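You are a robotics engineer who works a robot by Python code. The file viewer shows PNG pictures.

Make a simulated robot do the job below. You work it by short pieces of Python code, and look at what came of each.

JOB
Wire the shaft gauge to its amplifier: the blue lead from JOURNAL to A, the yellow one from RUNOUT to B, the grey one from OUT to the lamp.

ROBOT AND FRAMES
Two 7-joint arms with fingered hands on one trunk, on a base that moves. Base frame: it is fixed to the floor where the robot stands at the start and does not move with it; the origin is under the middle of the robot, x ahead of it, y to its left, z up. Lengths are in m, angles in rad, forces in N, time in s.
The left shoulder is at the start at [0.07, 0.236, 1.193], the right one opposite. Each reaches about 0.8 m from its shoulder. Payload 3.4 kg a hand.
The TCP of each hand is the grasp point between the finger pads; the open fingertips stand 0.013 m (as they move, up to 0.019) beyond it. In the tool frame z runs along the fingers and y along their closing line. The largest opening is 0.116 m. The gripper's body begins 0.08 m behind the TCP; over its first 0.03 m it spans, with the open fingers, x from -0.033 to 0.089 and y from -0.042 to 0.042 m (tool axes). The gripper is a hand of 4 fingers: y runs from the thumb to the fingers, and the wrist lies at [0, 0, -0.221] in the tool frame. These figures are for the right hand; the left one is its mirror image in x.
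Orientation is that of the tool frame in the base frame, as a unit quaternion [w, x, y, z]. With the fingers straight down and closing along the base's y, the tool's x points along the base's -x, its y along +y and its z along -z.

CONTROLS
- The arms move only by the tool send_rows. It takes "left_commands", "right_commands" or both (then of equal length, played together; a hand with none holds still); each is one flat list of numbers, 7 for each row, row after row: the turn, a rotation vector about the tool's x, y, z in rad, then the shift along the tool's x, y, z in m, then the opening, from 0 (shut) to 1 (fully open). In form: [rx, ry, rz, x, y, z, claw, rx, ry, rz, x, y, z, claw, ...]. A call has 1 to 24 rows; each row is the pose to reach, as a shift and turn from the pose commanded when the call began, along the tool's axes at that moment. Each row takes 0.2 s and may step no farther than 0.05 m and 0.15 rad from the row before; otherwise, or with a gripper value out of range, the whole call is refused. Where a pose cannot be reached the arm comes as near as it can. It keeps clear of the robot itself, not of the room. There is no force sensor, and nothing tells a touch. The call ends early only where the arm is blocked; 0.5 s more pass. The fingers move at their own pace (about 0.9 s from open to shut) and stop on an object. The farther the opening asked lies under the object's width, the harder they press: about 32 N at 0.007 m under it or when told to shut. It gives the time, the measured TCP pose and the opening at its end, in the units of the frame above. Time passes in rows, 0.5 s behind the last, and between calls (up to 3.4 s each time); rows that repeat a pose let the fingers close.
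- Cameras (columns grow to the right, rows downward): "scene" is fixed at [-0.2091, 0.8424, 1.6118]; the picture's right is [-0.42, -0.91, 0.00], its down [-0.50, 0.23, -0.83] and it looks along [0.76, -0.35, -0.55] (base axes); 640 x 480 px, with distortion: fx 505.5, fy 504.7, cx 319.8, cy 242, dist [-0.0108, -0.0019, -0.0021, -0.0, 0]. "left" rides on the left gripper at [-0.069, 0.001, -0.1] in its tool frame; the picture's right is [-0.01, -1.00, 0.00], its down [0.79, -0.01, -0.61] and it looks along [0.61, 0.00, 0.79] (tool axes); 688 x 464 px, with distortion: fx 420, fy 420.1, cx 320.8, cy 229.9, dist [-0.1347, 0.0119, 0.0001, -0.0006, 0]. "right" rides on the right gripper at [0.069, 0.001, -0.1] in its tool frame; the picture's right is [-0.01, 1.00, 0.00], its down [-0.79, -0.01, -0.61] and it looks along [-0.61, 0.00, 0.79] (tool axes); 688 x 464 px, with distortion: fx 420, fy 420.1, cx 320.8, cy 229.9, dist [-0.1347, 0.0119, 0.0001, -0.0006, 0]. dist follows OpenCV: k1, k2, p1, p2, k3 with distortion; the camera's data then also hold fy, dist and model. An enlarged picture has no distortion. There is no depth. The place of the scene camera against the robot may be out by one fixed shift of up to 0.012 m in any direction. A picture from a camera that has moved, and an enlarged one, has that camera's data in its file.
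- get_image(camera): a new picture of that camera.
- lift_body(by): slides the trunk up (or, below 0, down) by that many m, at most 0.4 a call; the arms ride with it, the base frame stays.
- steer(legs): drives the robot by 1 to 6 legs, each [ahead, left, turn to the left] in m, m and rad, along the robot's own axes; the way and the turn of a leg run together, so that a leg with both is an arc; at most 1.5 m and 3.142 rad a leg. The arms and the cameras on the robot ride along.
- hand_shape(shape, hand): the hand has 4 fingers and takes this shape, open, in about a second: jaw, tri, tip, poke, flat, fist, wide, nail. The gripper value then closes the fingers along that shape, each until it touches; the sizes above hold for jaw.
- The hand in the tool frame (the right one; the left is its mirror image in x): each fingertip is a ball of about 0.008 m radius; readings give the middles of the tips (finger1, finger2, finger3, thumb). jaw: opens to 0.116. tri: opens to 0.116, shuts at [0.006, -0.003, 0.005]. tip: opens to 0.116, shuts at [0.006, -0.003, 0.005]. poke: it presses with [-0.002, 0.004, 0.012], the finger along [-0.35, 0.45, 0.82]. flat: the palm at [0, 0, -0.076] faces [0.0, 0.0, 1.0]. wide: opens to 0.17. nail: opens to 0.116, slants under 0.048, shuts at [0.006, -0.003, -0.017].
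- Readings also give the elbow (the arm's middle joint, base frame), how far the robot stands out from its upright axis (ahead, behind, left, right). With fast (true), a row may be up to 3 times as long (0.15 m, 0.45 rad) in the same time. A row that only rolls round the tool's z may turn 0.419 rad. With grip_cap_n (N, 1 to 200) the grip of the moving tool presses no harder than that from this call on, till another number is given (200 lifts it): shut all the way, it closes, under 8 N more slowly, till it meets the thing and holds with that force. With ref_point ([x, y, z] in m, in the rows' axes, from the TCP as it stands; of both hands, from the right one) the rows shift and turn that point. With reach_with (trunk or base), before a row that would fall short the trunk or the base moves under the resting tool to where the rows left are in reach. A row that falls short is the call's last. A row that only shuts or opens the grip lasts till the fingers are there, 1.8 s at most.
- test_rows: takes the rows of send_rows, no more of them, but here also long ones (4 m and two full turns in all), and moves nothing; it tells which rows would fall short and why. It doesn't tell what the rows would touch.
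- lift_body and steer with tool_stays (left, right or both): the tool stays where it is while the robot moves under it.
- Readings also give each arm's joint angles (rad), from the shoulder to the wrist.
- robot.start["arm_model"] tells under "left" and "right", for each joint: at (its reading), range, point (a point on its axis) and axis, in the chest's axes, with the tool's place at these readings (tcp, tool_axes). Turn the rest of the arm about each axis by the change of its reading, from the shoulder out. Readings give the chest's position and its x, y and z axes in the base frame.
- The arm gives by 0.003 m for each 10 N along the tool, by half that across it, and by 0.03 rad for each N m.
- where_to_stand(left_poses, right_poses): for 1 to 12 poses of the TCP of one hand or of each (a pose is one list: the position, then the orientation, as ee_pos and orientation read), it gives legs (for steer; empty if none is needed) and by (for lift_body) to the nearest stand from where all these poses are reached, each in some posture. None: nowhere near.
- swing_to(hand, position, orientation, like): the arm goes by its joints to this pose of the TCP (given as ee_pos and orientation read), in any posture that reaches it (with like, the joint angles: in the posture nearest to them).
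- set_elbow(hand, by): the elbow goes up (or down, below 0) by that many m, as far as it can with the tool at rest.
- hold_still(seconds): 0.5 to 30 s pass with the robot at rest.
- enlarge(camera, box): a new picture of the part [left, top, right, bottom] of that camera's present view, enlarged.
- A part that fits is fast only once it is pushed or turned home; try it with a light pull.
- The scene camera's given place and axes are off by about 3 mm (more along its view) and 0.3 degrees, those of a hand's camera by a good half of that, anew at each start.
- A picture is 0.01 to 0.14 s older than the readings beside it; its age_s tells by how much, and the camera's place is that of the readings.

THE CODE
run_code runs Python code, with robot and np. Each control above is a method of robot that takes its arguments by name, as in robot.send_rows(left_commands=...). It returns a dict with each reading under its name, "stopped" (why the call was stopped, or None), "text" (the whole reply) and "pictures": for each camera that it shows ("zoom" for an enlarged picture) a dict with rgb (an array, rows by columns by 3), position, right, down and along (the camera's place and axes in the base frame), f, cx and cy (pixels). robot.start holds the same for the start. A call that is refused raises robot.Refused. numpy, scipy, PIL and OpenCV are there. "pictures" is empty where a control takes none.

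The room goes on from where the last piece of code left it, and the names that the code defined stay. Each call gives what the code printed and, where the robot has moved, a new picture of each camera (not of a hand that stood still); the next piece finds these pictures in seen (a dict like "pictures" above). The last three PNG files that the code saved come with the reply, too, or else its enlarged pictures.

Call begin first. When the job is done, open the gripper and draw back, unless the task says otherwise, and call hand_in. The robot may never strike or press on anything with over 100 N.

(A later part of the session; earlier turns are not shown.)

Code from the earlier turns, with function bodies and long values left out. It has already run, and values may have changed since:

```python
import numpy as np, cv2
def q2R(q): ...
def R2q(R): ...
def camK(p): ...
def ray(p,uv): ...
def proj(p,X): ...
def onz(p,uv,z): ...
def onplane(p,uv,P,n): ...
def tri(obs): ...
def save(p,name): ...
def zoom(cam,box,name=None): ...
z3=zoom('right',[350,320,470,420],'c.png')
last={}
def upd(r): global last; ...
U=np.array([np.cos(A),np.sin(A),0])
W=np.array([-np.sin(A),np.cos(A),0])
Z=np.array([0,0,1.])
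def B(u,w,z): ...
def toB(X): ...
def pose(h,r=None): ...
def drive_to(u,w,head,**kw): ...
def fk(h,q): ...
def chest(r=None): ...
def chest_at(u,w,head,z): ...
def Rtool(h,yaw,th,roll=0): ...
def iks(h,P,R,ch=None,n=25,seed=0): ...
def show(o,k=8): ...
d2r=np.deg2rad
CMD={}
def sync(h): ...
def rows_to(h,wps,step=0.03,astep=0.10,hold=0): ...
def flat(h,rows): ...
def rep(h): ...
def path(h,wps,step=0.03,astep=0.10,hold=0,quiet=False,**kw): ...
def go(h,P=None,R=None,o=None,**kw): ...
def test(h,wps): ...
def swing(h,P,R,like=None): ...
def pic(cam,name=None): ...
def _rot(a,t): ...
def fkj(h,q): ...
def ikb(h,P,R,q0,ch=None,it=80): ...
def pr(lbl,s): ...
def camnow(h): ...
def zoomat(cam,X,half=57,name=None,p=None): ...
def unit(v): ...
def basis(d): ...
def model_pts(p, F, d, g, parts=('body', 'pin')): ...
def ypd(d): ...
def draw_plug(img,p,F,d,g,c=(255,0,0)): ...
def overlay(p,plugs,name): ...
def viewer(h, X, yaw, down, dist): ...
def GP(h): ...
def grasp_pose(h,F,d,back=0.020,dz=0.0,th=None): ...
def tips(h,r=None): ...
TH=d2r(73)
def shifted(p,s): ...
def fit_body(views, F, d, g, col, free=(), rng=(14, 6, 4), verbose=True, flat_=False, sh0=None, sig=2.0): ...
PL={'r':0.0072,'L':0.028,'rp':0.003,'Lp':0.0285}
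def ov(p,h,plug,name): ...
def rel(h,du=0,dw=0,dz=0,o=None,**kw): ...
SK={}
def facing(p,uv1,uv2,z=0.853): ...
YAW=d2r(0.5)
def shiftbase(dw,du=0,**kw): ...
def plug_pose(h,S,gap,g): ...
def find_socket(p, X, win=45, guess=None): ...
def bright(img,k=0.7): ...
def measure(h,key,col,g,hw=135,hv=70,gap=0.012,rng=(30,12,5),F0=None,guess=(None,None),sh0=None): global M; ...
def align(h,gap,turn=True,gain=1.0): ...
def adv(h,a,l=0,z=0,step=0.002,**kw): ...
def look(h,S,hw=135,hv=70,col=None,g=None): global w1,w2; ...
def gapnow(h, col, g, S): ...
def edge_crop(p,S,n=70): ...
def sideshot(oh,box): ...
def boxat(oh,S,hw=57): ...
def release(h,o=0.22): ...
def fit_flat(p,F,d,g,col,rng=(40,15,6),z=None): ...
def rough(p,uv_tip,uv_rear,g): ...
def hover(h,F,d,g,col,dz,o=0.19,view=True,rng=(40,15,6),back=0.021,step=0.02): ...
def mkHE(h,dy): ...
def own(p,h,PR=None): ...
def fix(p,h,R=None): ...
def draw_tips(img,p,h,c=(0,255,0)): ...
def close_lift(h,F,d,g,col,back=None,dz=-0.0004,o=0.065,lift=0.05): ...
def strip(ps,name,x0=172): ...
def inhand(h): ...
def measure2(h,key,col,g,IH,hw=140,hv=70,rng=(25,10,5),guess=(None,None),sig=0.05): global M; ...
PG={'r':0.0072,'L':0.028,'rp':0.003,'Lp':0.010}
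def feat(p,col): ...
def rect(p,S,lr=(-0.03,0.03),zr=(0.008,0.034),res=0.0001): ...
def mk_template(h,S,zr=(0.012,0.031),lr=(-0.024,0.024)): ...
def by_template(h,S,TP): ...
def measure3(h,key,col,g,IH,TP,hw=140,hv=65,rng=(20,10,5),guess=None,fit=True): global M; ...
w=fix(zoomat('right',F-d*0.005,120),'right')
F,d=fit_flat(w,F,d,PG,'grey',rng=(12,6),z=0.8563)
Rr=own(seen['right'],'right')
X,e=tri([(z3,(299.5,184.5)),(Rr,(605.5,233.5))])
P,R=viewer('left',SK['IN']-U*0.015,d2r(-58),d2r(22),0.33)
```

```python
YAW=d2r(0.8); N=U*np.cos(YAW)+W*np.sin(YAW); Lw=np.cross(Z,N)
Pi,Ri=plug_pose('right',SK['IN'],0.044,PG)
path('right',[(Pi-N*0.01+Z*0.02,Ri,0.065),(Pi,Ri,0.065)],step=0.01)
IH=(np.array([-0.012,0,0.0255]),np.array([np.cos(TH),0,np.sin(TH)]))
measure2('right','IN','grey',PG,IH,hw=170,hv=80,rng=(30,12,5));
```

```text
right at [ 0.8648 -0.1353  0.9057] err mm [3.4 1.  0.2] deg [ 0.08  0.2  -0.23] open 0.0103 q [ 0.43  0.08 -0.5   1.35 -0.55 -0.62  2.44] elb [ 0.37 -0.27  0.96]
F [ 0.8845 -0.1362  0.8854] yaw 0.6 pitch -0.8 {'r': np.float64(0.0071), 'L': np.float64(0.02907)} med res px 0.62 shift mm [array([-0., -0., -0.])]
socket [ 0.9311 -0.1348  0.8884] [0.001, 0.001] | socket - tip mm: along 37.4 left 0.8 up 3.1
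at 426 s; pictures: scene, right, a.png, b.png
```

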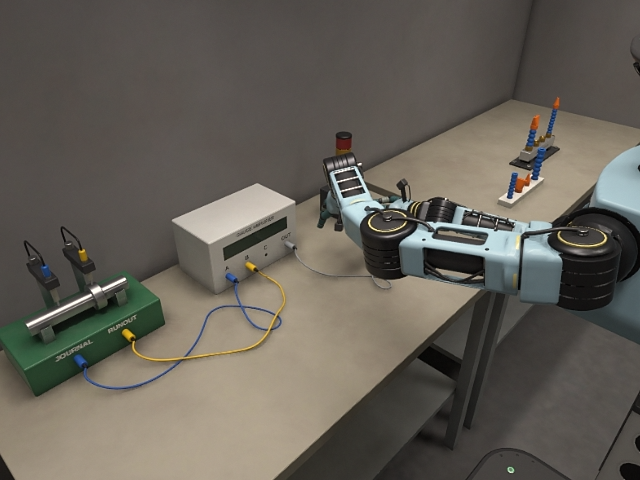

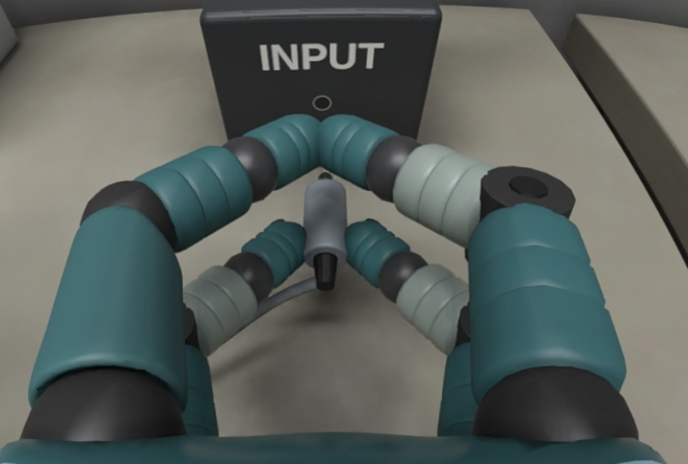

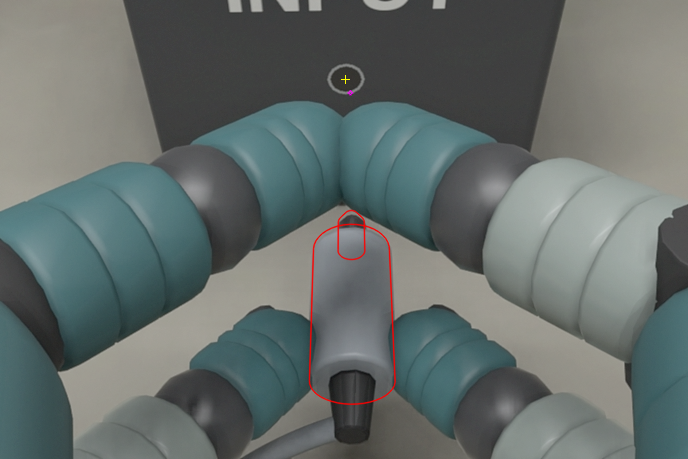

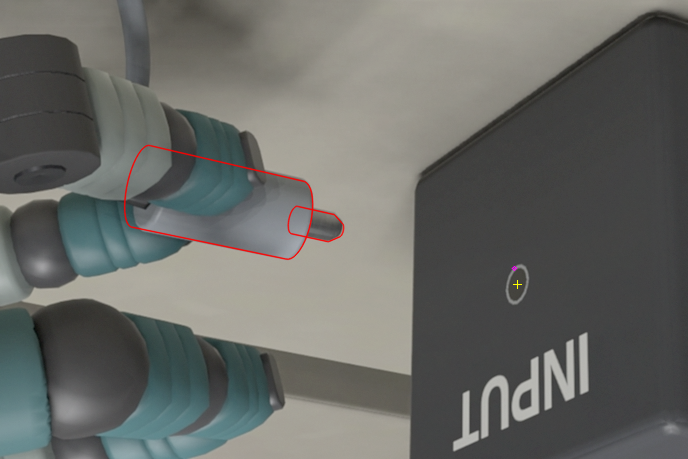

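```python
SK['IN']=M['S'].copy(); IH=inhand('right')
TP=mk_template('right',SK['IN'],zr=(0.014,0.030),lr=(-0.028,0.028))
align('right',0.015)
measure3('right','IN','grey',PG,IH,TP);
```

```text
right at [ 0.8841 -0.1336  0.9094] err mm [0.6 1.7 1.2] deg [-0.2  -0.05  0.05] open 0.0103 q [ 0.5   0.06 -0.51  1.24 -0.57 -0.57  2.47] elb [ 0.39 -0.26  0.97]
match 0.98 F [ 0.9067 -0.135   0.8883] yaw 1.5 pitch 0.3 {'r': np.float64(0.00735), 'L': np.float64(0.0286)} med res px 0.32 shift mm [array([0., 0., 0.])]
socket [ 0.9323 -0.1358  0.8884] [0.0007, 0.0007] | socket - tip mm: along 16.3 left -1.2 up 0.0
at 428 s; pictures: scene, right, c.png, a.png, b.png
```

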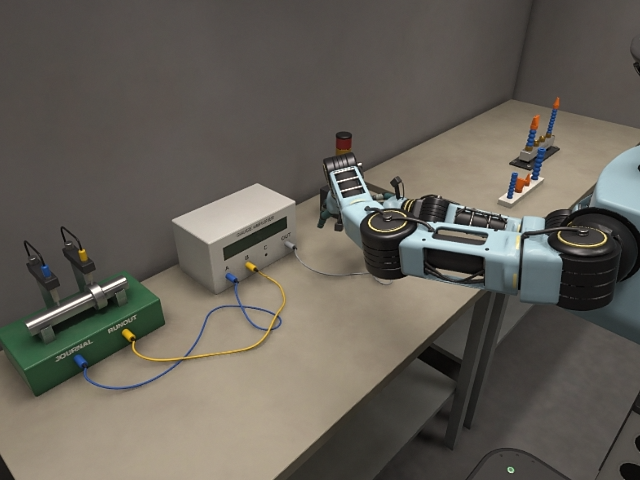

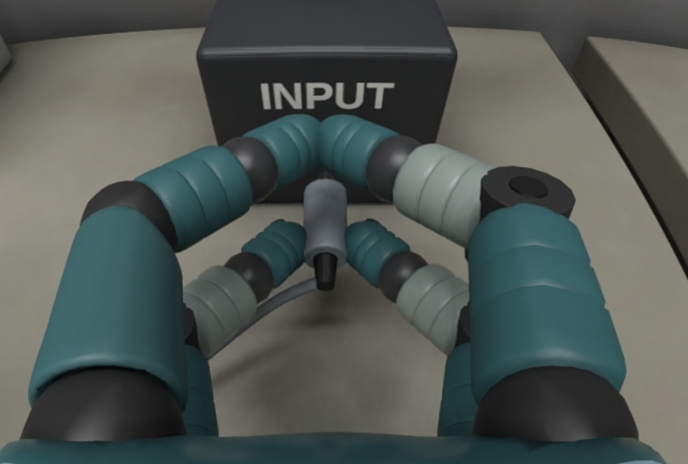

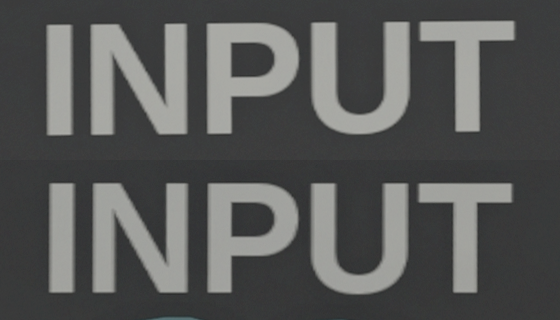

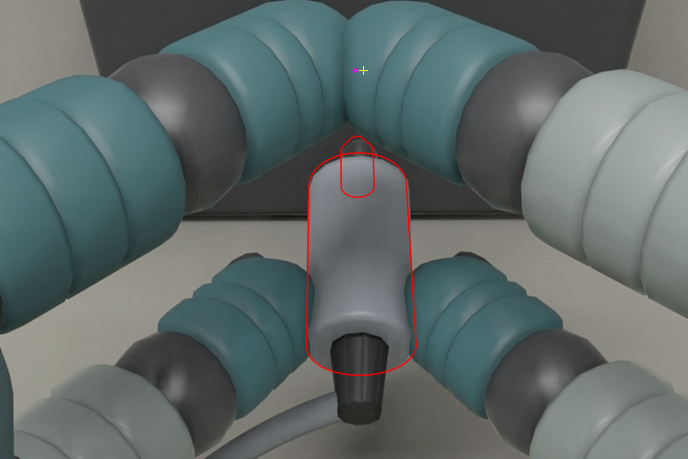

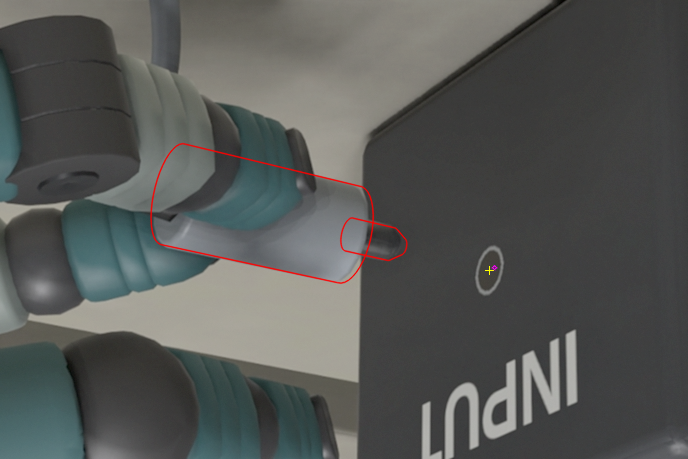

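```python
SK['IN']=M['S'].copy(); IH=inhand('right')
TP2=(TP[0][:70],(0.023,0.030),TP[2])
align('right',0.007,turn=False)
measure3('right','IN','grey',PG,IH,TP2);
```

```text
right at [ 0.8938 -0.1346  0.9112] err mm [0.9 1.8 3. ] deg [-0.2  -0.05  0.05] open 0.0103 q [ 0.54  0.05 -0.5   1.18 -0.57 -0.55  2.47] elb [ 0.4  -0.26  0.98]
match 0.99 F [ 0.9157 -0.1362  0.8885] yaw 1.1 pitch -0.6 {'r': np.float64(0.00759), 'L': np.float64(0.0284)} med res px 0.21 shift mm [array([0., 0., 0.])]
socket [ 0.9316 -0.1357  0.8881] [0.001, 0.001] | socket - tip mm: along 6.7 left 0.3 up -0.3
at 429 s; pictures: scene, right, c.png, a.png, b.png
```

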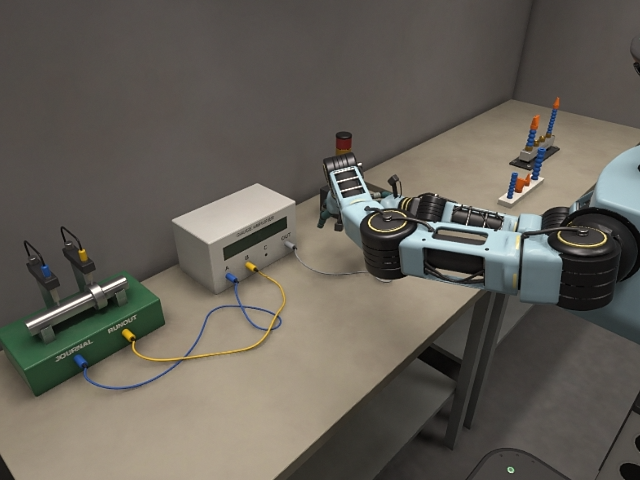

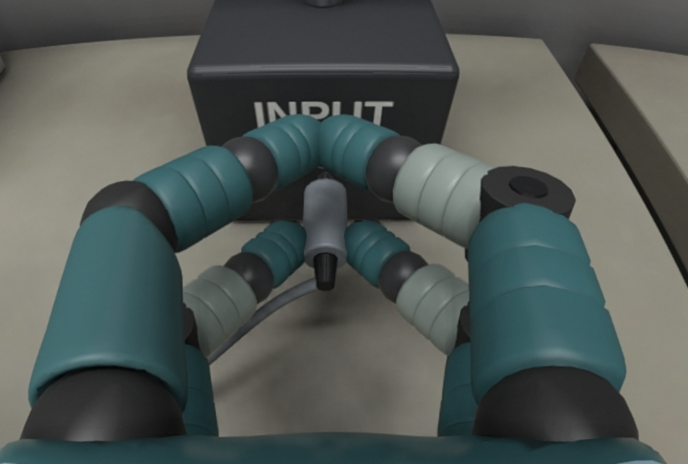

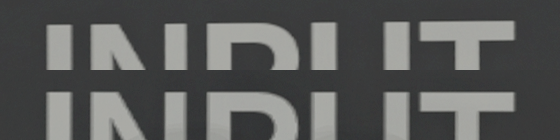

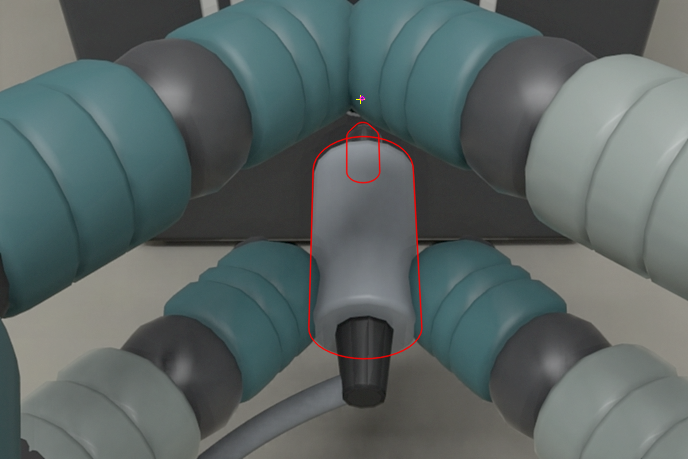

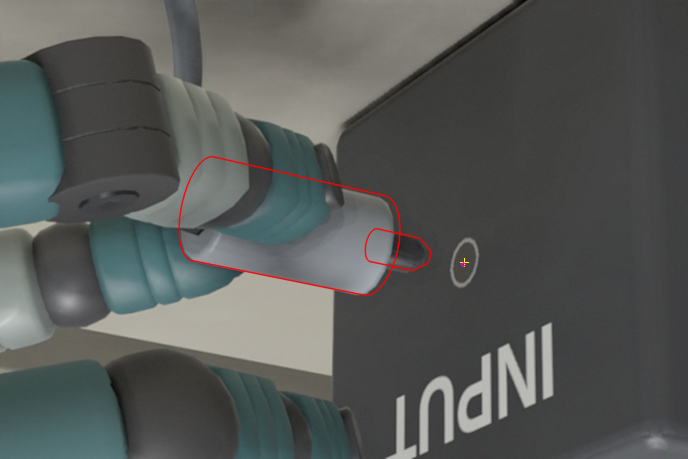

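```python
SKm=M['S'].copy(); Phome=CMD['right'][0]+N*((M['S']-M['F'])@N)
def lamp_top():
    p=zoom('scene',[320,120,380,165]); im=p['rgb'].astype(float)
    m=(im[...,0]>1.8*im[...,1])&(im[...,0]>50); ys,xs=np.nonzero(m); return round(xs.mean(),1),round(ys.mean(),1),p['f']
print(lamp_top())
bx=boxat('left',SKm); ps=[]
adv('right',0.009,0.0002,-0.0002,step=0.0015); ps.append(zoom('left',bx))
for a in [0.004,0.003,0.002]:
    adv('right',a,step=0.001); ps.append(zoom('left',bx)); print(lamp_top())
strip(ps,'a.png'); print('to home',(Phome-CMD['right'][0])@N)
```

```text
(np.float64(249.8), np.float64(256.9), 5387.8)
right at [ 0.9026 -0.1351  0.9111] err mm [0.7 0.9 3.1] deg [-0.27 -0.03  0.14] open 0.0104 q [ 0.57  0.03 -0.49  1.12 -0.58 -0.52  2.48] elb [ 0.41 -0.26  0.98]
right at [ 0.9051 -0.1336  0.9101] err mm [-0.7  2.3  2.1] deg [-0.26  0.13 -0.02] open 0.0104 q [ 0.59  0.02 -0.49  1.1  -0.58 -0.52  2.48] elb [ 0.41 -0.25  0.99]
(np.float64(249.8), np.float64(256.8), 5387.8)
right at [ 0.9065 -0.135   0.9093] err mm [-2.4  0.9  1.3] deg [-0.17  0.27 -0.12] open 0.0104 q [ 0.6   0.02 -0.48  1.08 -0.58 -0.51  2.48] elb [ 0.41 -0.25  0.99]
(np.float64(249.8), np.float64(256.8), 5387.8)
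right at [ 0.9078 -0.1337  0.9094] err mm [-3.1  2.2  1.4] deg [-0.24  0.38 -0.17] open 0.0113 q [ 0.6   0.02 -0.48  1.07 -0.58 -0.51  2.48] elb [ 0.41 -0.25  0.99]
(np.float64(249.8), np.float64(256.8), 5387.8)
to home -0.002120041557529738
at 435 s; pictures: scene, right, a.png
```

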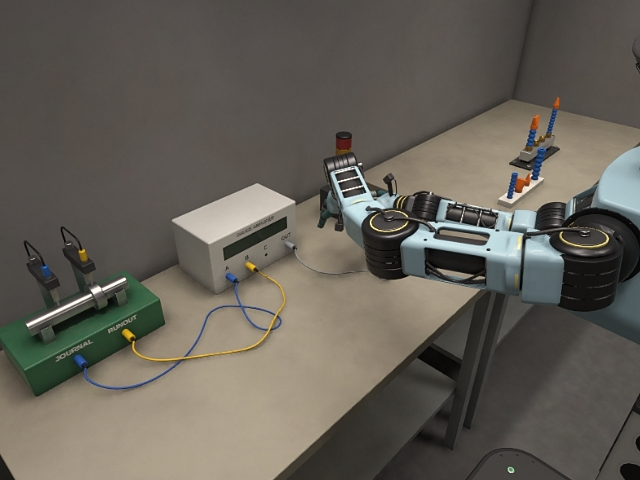

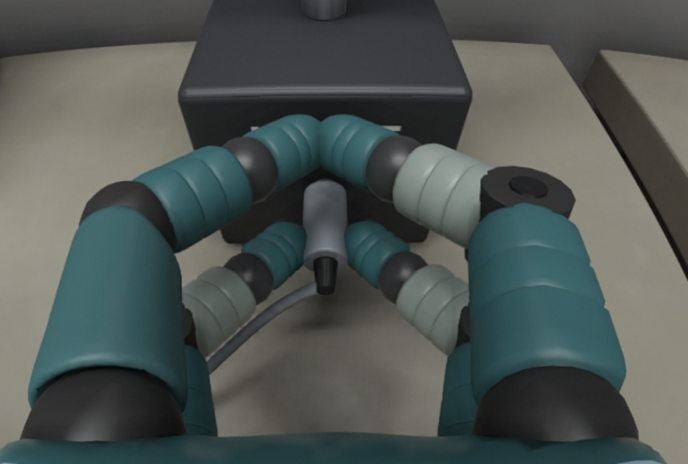

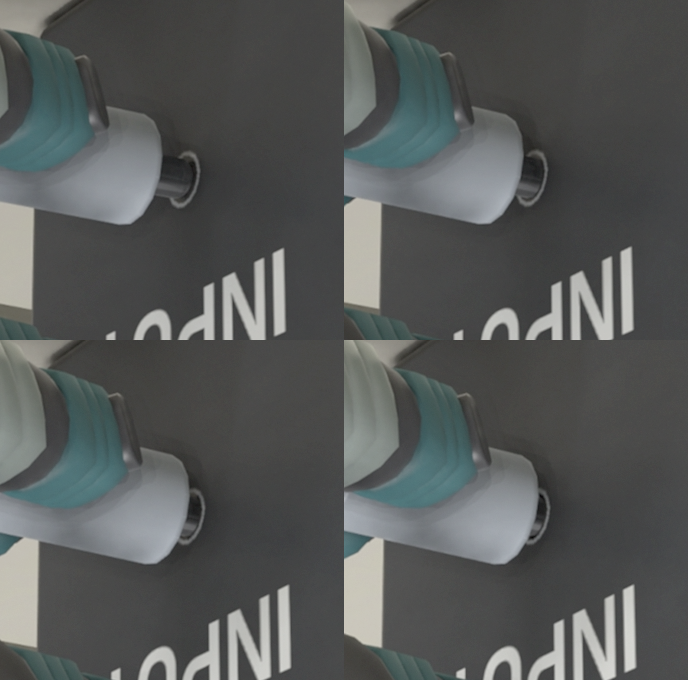

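```python
ps=[]
for a in [0.0015,0.0015,0.0015,0.001]:
    adv('right',a,0,-0.0001,step=0.001); ps.append(zoom('left',bx)); lt=lamp_top(); print(lt)
    if abs(lt[0]-249.8)+abs(lt[1]-256.8)>8: break
strip(ps,'a.png'); print('to home',(Phome-CMD['right'][0])@N)
```

```text
right at [ 0.9085 -0.1344  0.908 ] err mm [-3.9  1.5  0.1] deg [-0.2   0.37  0.14] open 0.0114 q [ 0.61  0.01 -0.48  1.06 -0.58 -0.5   2.48] elb [ 0.41 -0.26  0.99]
(np.float64(249.8), np.float64(256.8), 5387.8)
right at [ 0.9121 -0.1339  0.9086] err mm [-1.8  2.   0.8] deg [-0.22  0.38 -0.02] open 0.0113 q [ 0.61  0.01 -0.48  1.05 -0.59 -0.5   2.48] elb [ 0.42 -0.25  0.99]
(np.float64(249.9), np.float64(256.8), 5387.8)
right at [ 0.9118 -0.1333  0.9089] err mm [-3.6  2.5  1.2] deg [-0.06  0.35 -0.04] open 0.0113 q [ 0.62  0.   -0.48  1.03 -0.6  -0.5   2.49] elb [ 0.42 -0.25  0.99]
(np.float64(249.8), np.float64(256.8), 5387.8)
right at [ 0.912  -0.1335  0.9088] err mm [-4.4  2.3  1.2] deg [ 0.1   0.32 -0.06] open 0.0114 q [ 0.62  0.   -0.48  1.03 -0.59 -0.49  2.49] elb [ 0.42 -0.25  1.  ]
(np.float64(249.8), np.float64(256.8), 5387.8)
to home -0.007620041557529645
at 437 s; pictures: scene, right, a.png
```

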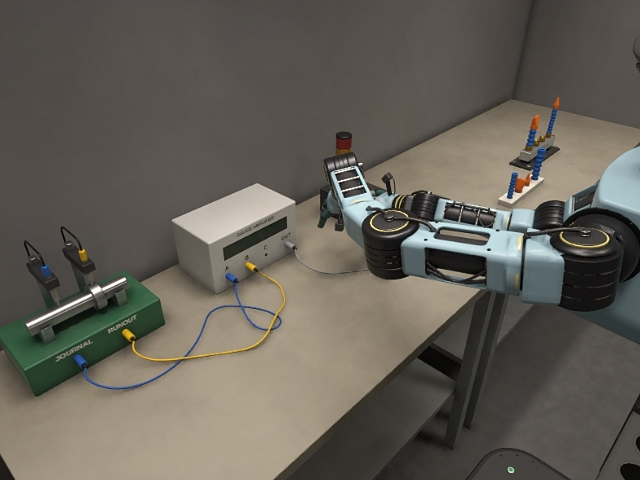

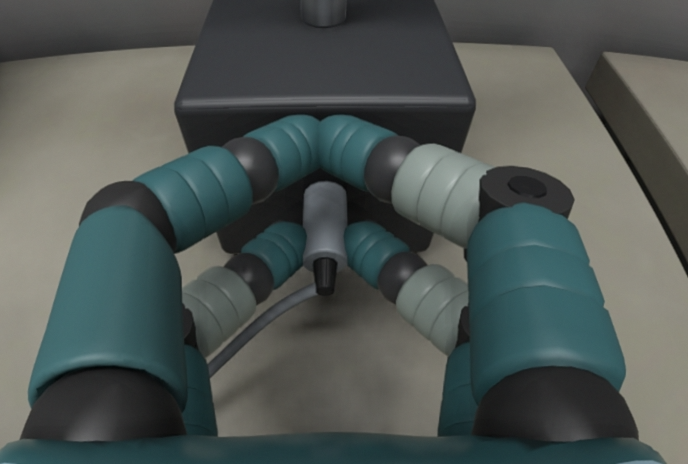

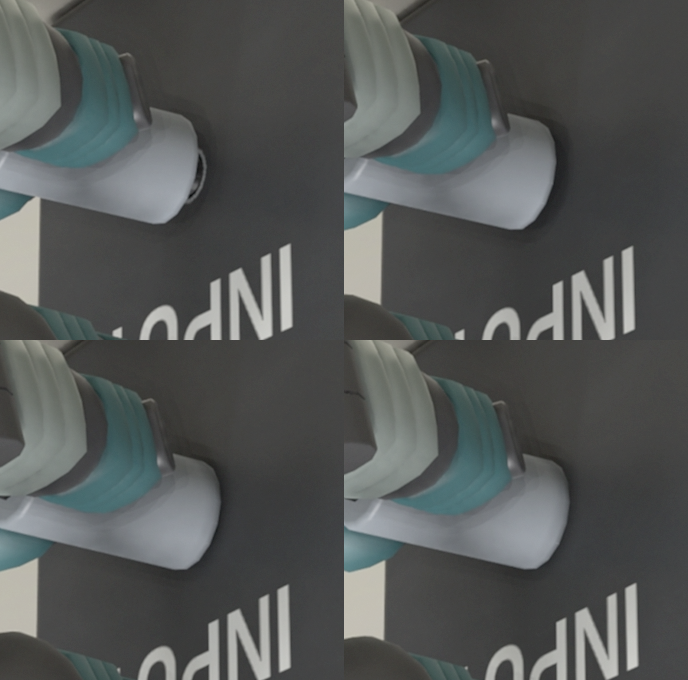

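```python
ps=[]
adv('right',0.0013,step=0.001); ps.append(zoom('left',bx))
adv('right',-0.008,0.0003,0.0003,step=0.0015); ps.append(zoom('left',bx))
adv('right',0.006,step=0.002); ps.append(zoom('left',bx))
adv('right',-0.0038,step=0.002,quiet=True)
release('right'); go('right',o=0.6,hold=2,quiet=True)
ps.append(zoom('left',bx)); strip(ps,'a.png'); print(lamp_top())
```

```text
right at [ 0.9126 -0.1352  0.9089] err mm [-5.1  0.6  1.3] deg [ 0.03  0.5  -0.13] open 0.0114 q [ 0.63  0.   -0.48  1.02 -0.59 -0.49  2.49] elb [ 0.42 -0.25  0.99]
right at [ 0.9115 -0.1342  0.9094] err mm [1.9 1.4 1.5] deg [ 0.05  0.07 -0.07] open 0.0107 q [ 0.6   0.01 -0.47  1.07 -0.6  -0.5   2.48] elb [ 0.41 -0.25  0.99]
right at [ 0.912  -0.1334  0.9087] err mm [-3.7  2.1  0.8] deg [ 0.01  0.34 -0.13] open 0.0108 q [ 0.62  0.   -0.47  1.03 -0.6  -0.49  2.48] elb [ 0.42 -0.25  0.99]
right at [ 0.8426 -0.133   0.9797] err mm [0.7 3.6 1.8] deg [ 0.14  0.06 -0.  ] open 0.0255 q [ 0.43  0.15 -0.53  1.63 -0.39 -0.84  2.3 ] elb [ 0.37 -0.29  0.97]
(np.float64(249.9), np.float64(256.9), 5387.8)
at 447 s; pictures: scene, right, a.png
```

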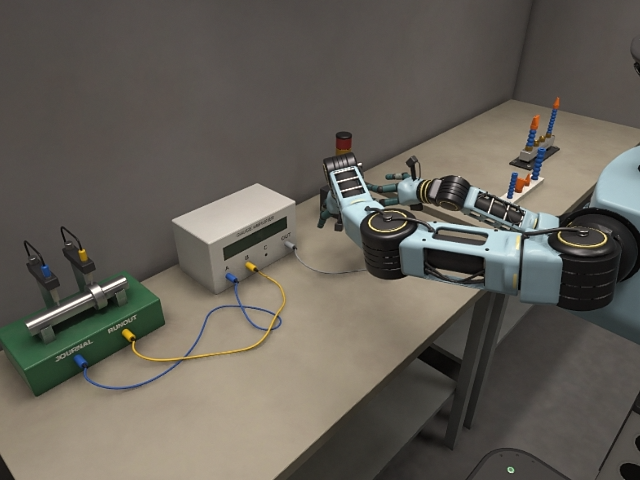

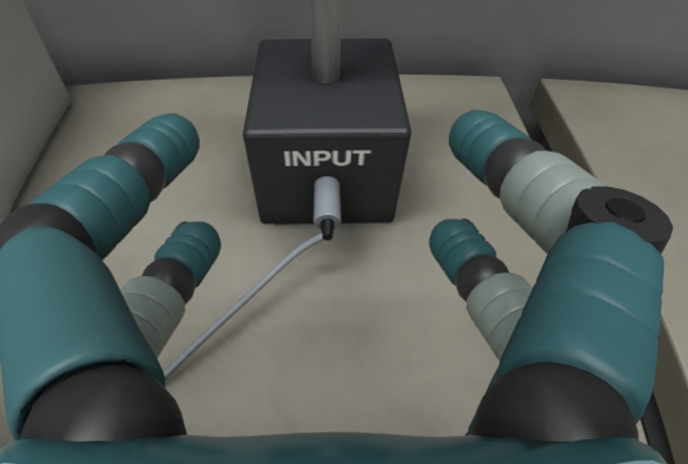

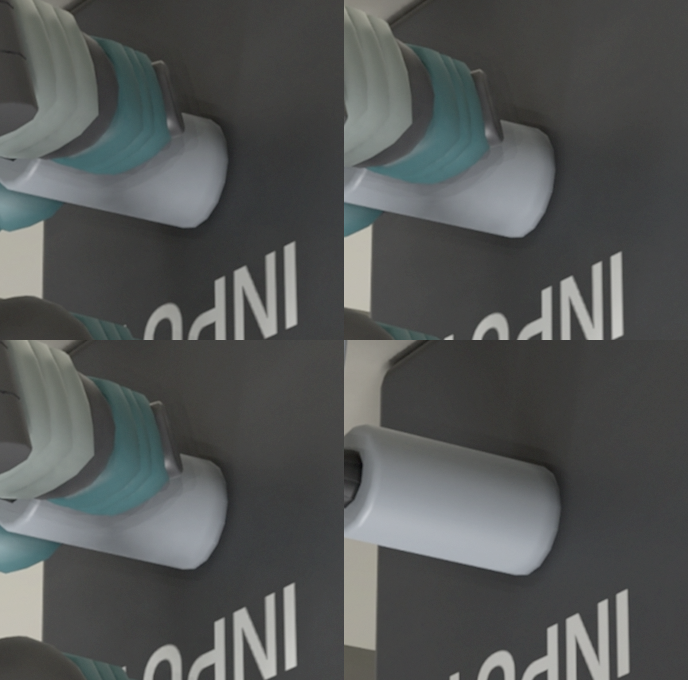

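```python
P,R=CMD['left']
path('left',[(P+B(-0.05,0.02,0.08),R,1.0),(B(.64,.20,1.12),Rtool('right',d2r(-60),d2r(25)),1.0)])
path('right',[(B(.79,-.13,1.04),Rtool('right',d2r(15),d2r(68)),1.0),(B(.72,-.12,1.10),Rtool('right',d2r(45),d2r(62)),1.0)],step=0.02,astep=0.08)
zoomat('right',B(.72,0.03,.86),230,'a.png')
r=drive_to(0.165,0.33,0.0); sync('left'); sync('right')
go('right',B(.885,.24,1.11),Rtool('right',d2r(0),d2r(55)),astep=0.08)
zoomat('right',B(.915,.24,.89),190,'b.png');
```

```text
left at [0.639  0.2029 1.1176] err mm [-1.   2.9 -2.4] deg [-0.18 -0.03 -0.09] open 0.1158 q [ 1.63  1.2  -1.27  1.92 -1.29  1.48  1.28] elb [0.36 0.45 1.22]
right at [ 0.7213 -0.1177  1.1012] err mm [1.3 2.3 1.2] deg [-0.06 -0.09 -0.22] open 0.1156 q [ 0.61  0.64 -0.39  2.08  1.01 -1.16  1.58] elb [ 0.39 -0.42  1.03]
robot at [0.1666 0.3343] 0.0040000000000000036
right at [0.8851 0.2398 1.1097] err mm [ 0.1 -0.2 -0.3] deg [-0.05 -0.1   0.09] open 0.1156 q [ 1.08  0.15 -0.67  1.35  0.2  -1.36  2.19] elb [0.49 0.07 1.09]
at 459 s; pictures: scene, right, left, a.png, b.png
```

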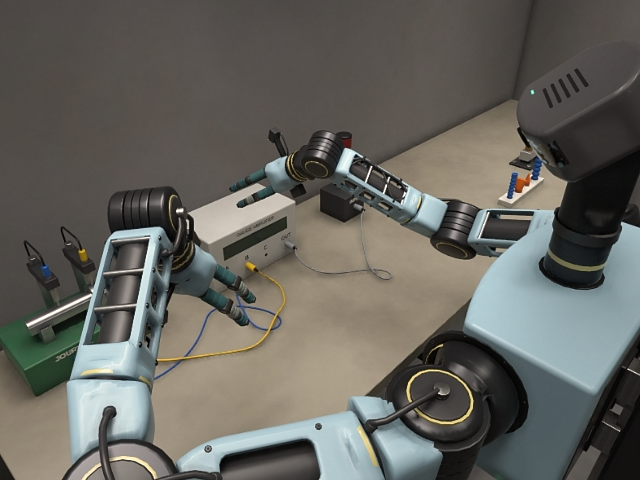

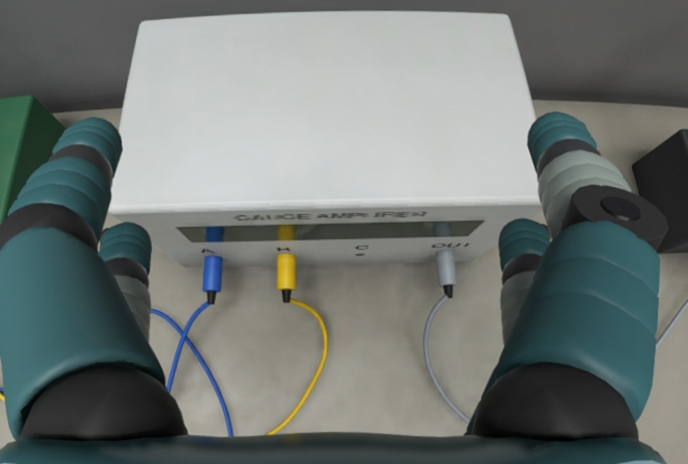

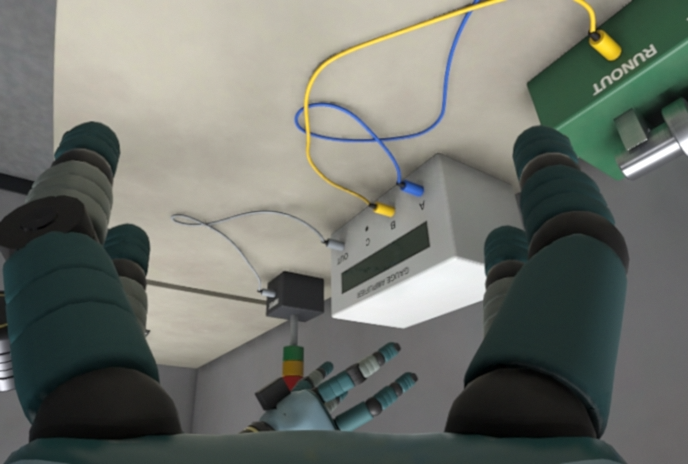

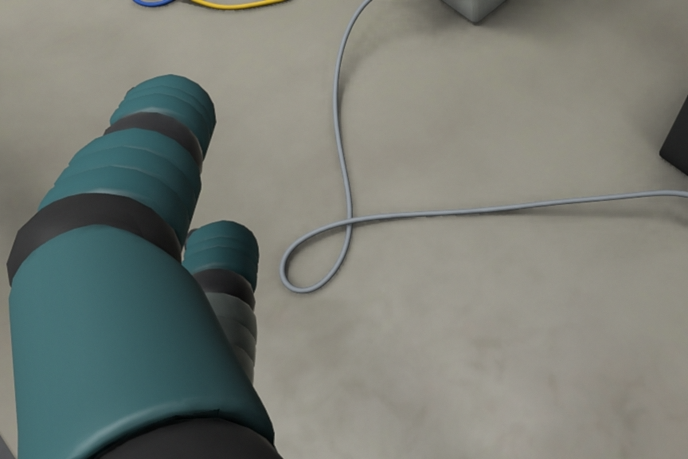

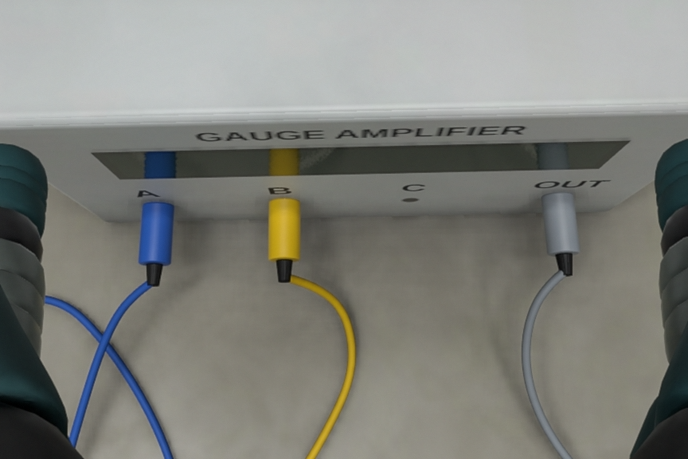

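```python
ps=[zoomat('right',SK[k]-N*0.005,57) for k in ['A','B','OUT']]
ps.append(zoomat('left',SK['IN']-N*0.01,57))
strip(ps,'a.png')
go('right',B(.78,.24,1.11),Rtool('right',0,d2r(55)))
r=drive_to(0.165,0.73,0.0); sync('left'); sync('right')
go('right',B(.875,.645,1.06),Rtool('right',0,d2r(55)))
zoomat('right',B(.91,.645,.89),115,'b.png');
```

```text
right at [0.7804 0.2382 1.1088] err mm [ 0.4 -1.8 -1.2] deg [ 0.02 -0.01  0.25] open 0.1156 q [ 0.88  0.27 -0.67  1.88  0.16 -1.64  2.28] elb [0.46 0.04 1.05]
robot at [0.1668 0.7139] 0.0010000000000000009
right at [0.8749 0.6455 1.0597] err mm [-0.1  0.5 -0.3] deg [0.25 0.1  0.09] open 0.1156 q [ 0.99  0.13 -0.72  1.37  0.12 -1.31  2.26] elb [0.48 0.46 1.07]
at 465 s; pictures: scene, right, left, a.png, b.png
```

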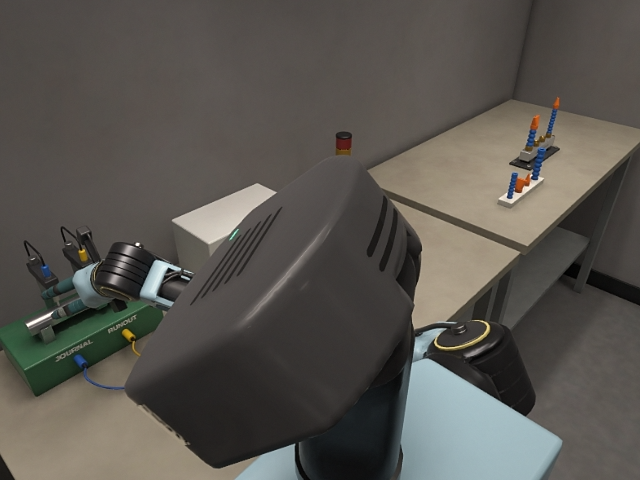

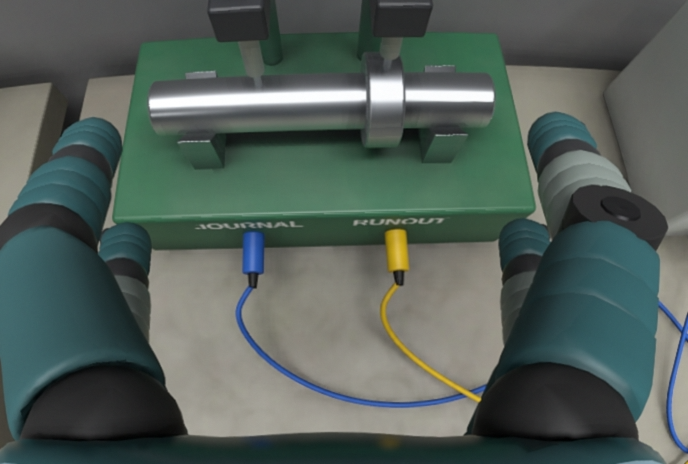

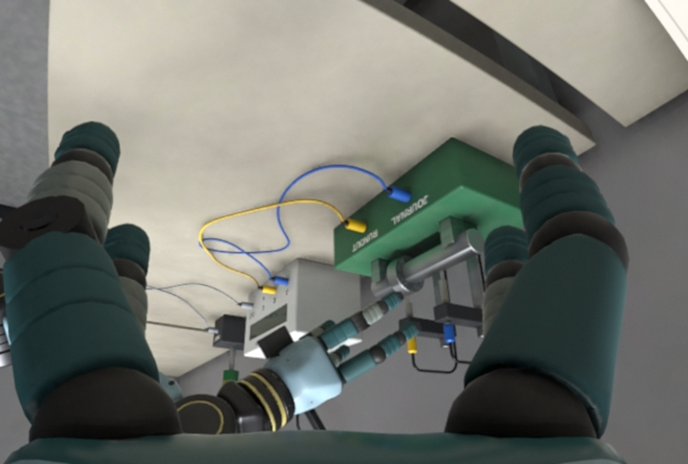

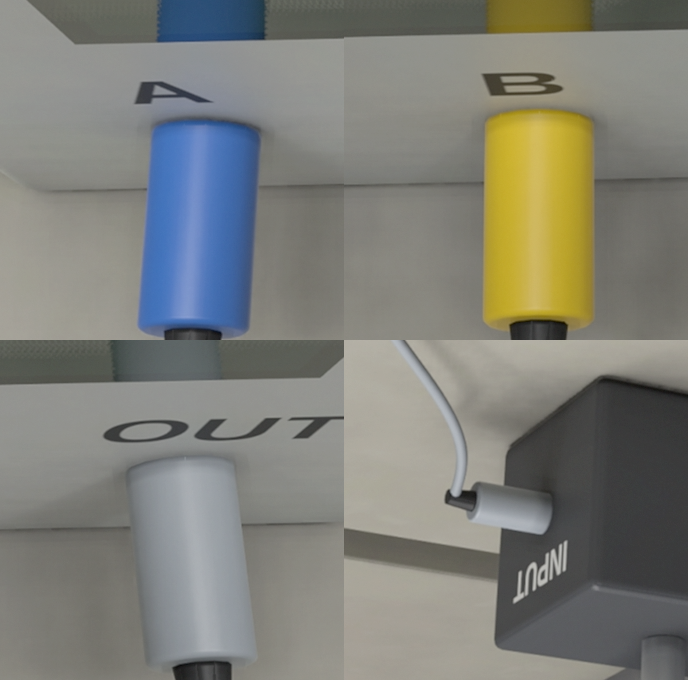

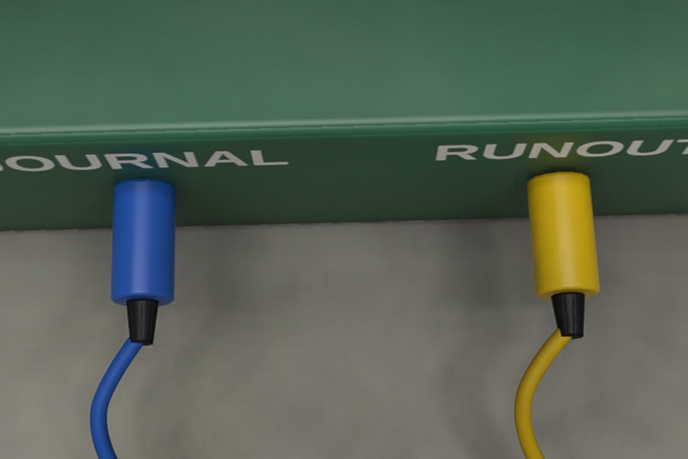

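```python
YAW=d2r(0.5); N=U*np.cos(YAW)+W*np.sin(YAW); Lw=np.cross(Z,N)
TH2=d2r(79)
def regrip_pose(S,dz=0.0,back=0.022):
    R=Rtool('right',YAW,TH2); return S-N*back+Z*dz-R@GP('right'),R
S=B(0.921,0.5955,0.890)
go('right',B(.84,.62,1.02),Rtool('right',YAW,d2r(70)),o=0.2,hold=3)
P,R=viewer('left',S-U*0.02,d2r(-62),d2r(21),0.33); print(toB(P))
path('left',[(P+B(-0.04,0.02,0.07),R,1.0),(P,R,1.0)],astep=0.08)
Pg,Rg=regrip_pose(S,0.025); path('right',[(Pg-N*0.02+Z*0.02,Rg,0.2),(Pg,Rg,0.2)],step=0.01,astep=0.06)
def locate_seated(S,col,g):
    w1=fix(zoomat('right',S-N*0.015,110),'right'); w2=fix(zoomat('left',S-N*0.015,65),'left')
    F,d,g2,sh=fit_body([w1,w2],S,N,g,col,rng=(30,12,5),sig=1.5,flat_=True)
    ov(w1,'right',(F,d,g),'a.png'); ov(shifted(w2,sh[1]),'right',(F,d,g),'b.png'); return F
Fs=locate_seated(S,'yellow',PL)
```

```text
right at [0.8391 0.6195 1.0196] err mm [-0.9 -0.5 -0.4] deg [ 0.08 -0.05 -0.01] open 0.0237 q [ 0.69  0.32 -0.78  1.68 -0.18 -1.09  2.48] elb [0.42 0.41 1.01]
[0.8093 0.7701 0.9587]
left at [0.8088 0.7705 0.9573] err mm [-0.5  0.4 -1.4] deg [0.3  0.13 0.02] open 0.1158 q [ 1.38  0.41 -1.4   1.09 -1.53  1.08  1.09] elb [0.49 1.04 1.15]
right at [0.8982 0.5951 0.9343] err mm [-0.  -0.2 -0.2] deg [ 0.09  0.13 -0.06] open 0.0235 q [ 0.56  0.13 -0.58  1.22 -0.66 -0.55  2.66] elb [0.4  0.46 0.98]
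F [0.918  0.5961 0.8956] yaw 1.3 pitch -0.0 {} med res px 0.50 shift mm [array([-0.5, -1.7,  4.8])]
at 473 s; pictures: scene, right, left, a.png, b.png
```

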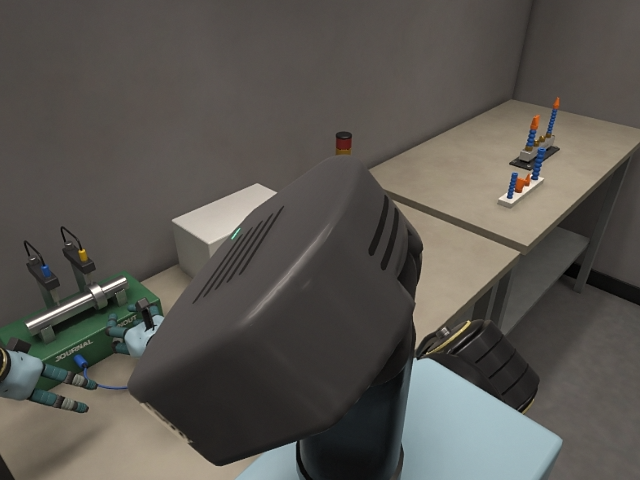

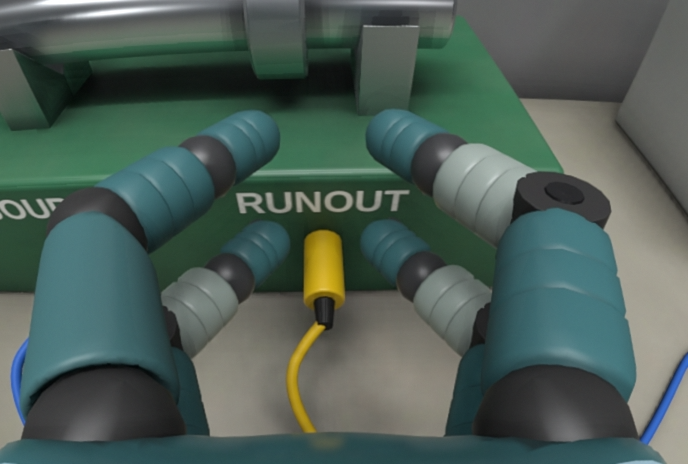

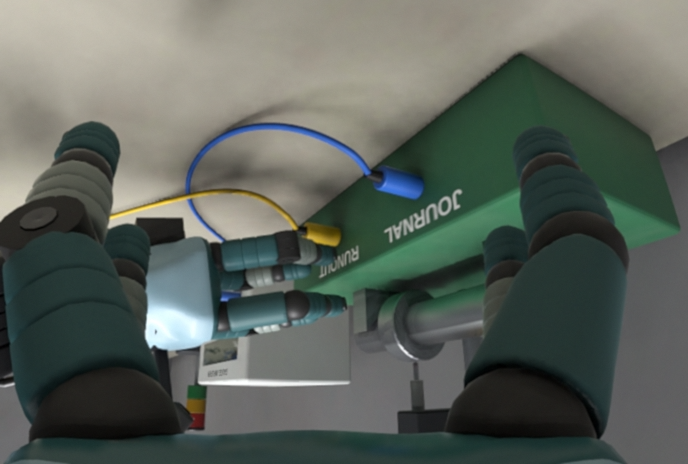

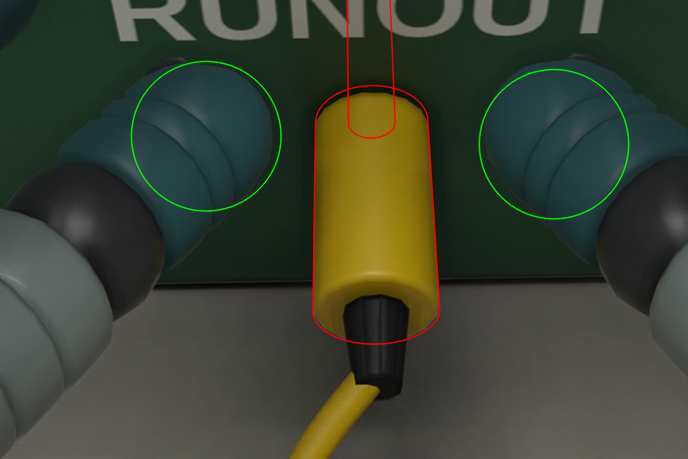

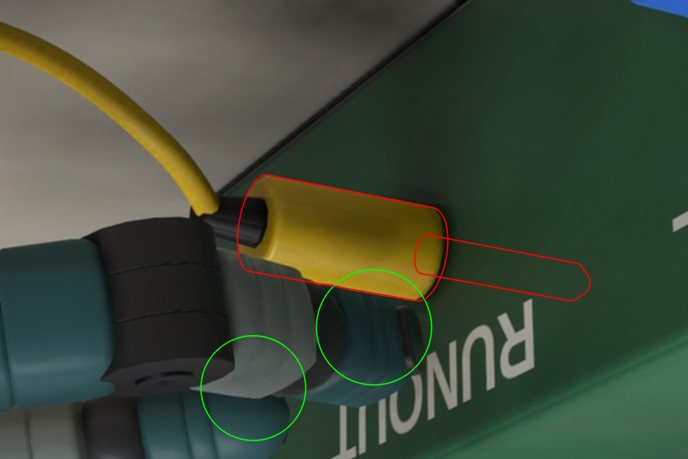

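```python
S=B(0.921,0.5961,0.8903)
bx=boxat('left',S); ps=[zoom('left',bx)]
Pg,Rg=regrip_pose(S,0.0,back=0.0215); go('right',Pg,Rg,step=0.005)
look('right',S)
```

```text
right at [0.8981 0.5957 0.9096] err mm [-0.6 -0.2 -0.2] deg [0.11 0.13 0.1 ] open 0.0235 q [ 0.51  0.02 -0.43  1.13 -0.82 -0.43  2.64] elb [0.39 0.48 0.98]
[[0.019, 0.0195, 0.0044], [-0.0195, 0.0189, 0.0045], [-0.0184, -0.0183, 0.0049], [0.0187, -0.0199, 0.0049]]
at 475 s; pictures: scene, right, a.png, b.png
```

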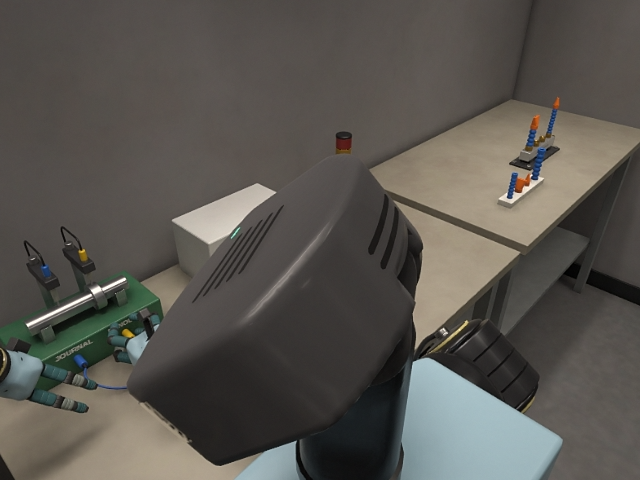

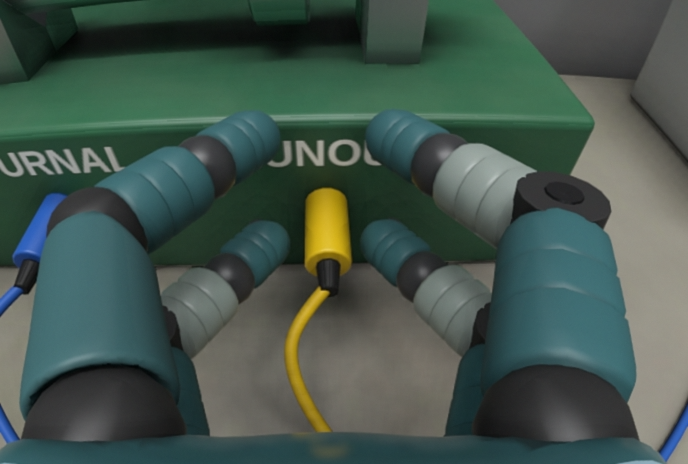

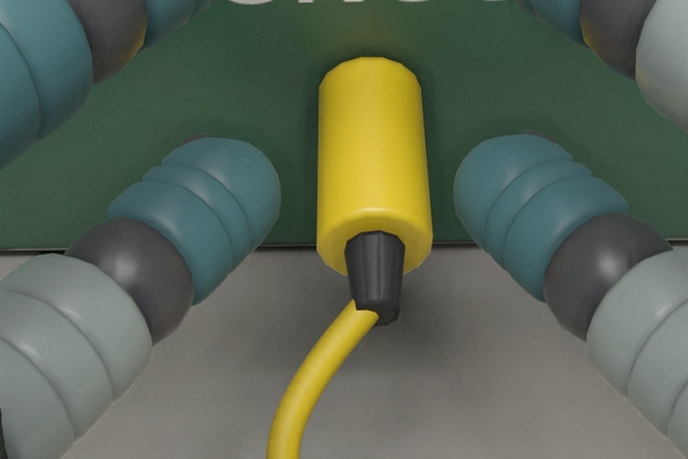

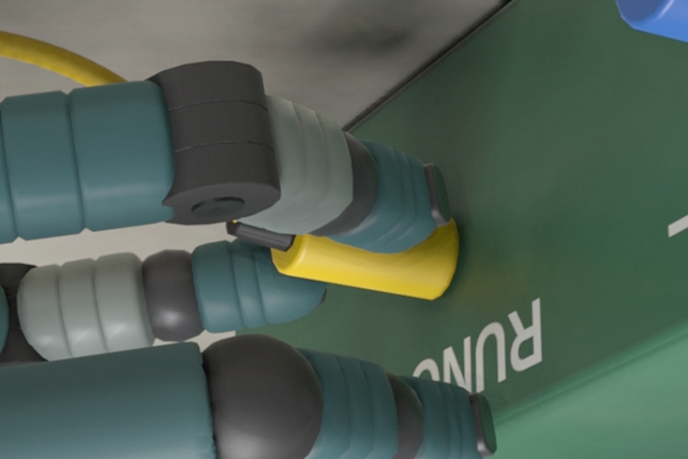

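```python
def reseat(bx,ps):
    go('right',o=0.13,quiet=True); go('right',o=0.065,hold=2); ps.append(zoom('left',bx))
    adv('right',0.004,step=0.001); adv('right',0.002,step=0.001); ps.append(zoom('left',bx)); print(last['right_fingertips'])
    adv('right',-0.005,step=0.002)
    release('right',o=0.2); ps.append(zoom('left',bx)); strip(ps,'a.png')
adv('right',-0.001,-0.0008,-0.0005)
reseat(bx,ps)
```

```text
right at [0.8967 0.5944 0.9074] err mm [-1.  -0.7 -1.9] deg [ 0.09  0.13 -0.06] open 0.0235 q [ 0.5   0.02 -0.42  1.14 -0.82 -0.43  2.64] elb [0.39 0.48 0.97]
right at [0.8972 0.5945 0.9074] err mm [-0.5 -0.6 -1.9] deg [ 0.09  0.13 -0.06] open 0.0131 q [ 0.5   0.02 -0.42  1.13 -0.82 -0.42  2.64] elb [0.39 0.49 0.97]
right at [0.8994 0.594  0.9092] err mm [-2.3 -1.1 -0.1] deg [ 0.11  0.21 -0.07] open 0.0132 q [ 0.52  0.01 -0.42  1.12 -0.82 -0.42  2.64] elb [0.39 0.49 0.98]
right at [0.9007 0.5942 0.9084] err mm [-3.  -1.  -0.9] deg [0.05 0.31 0.03] open 0.0132 q [ 0.52  0.01 -0.42  1.1  -0.82 -0.42  2.64] elb [0.4  0.49 0.98]
[[0.0191, 0.0032, 0.0003], [-0.0186, 0.0121, 0.004], [-0.019, -0.0118, 0.0038], [0.0189, -0.0071, 0.0012]]
right at [0.8988 0.5948 0.9087] err mm [ 0.1 -0.3 -0.6] deg [ 0.08  0.05 -0.07] open 0.0131 q [ 0.5   0.01 -0.42  1.13 -0.82 -0.42  2.64] elb [0.39 0.49 0.98]
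right at [0.8285 0.5928 0.9789] err mm [-0.2 -1.7 -0.4] deg [ 0.09  0.13 -0.06] open 0.0233 q [ 0.33  0.17 -0.5   1.69 -0.52 -0.74  2.37] elb [0.35 0.45 0.95]
at 490 s; pictures: scene, right, a.png
```

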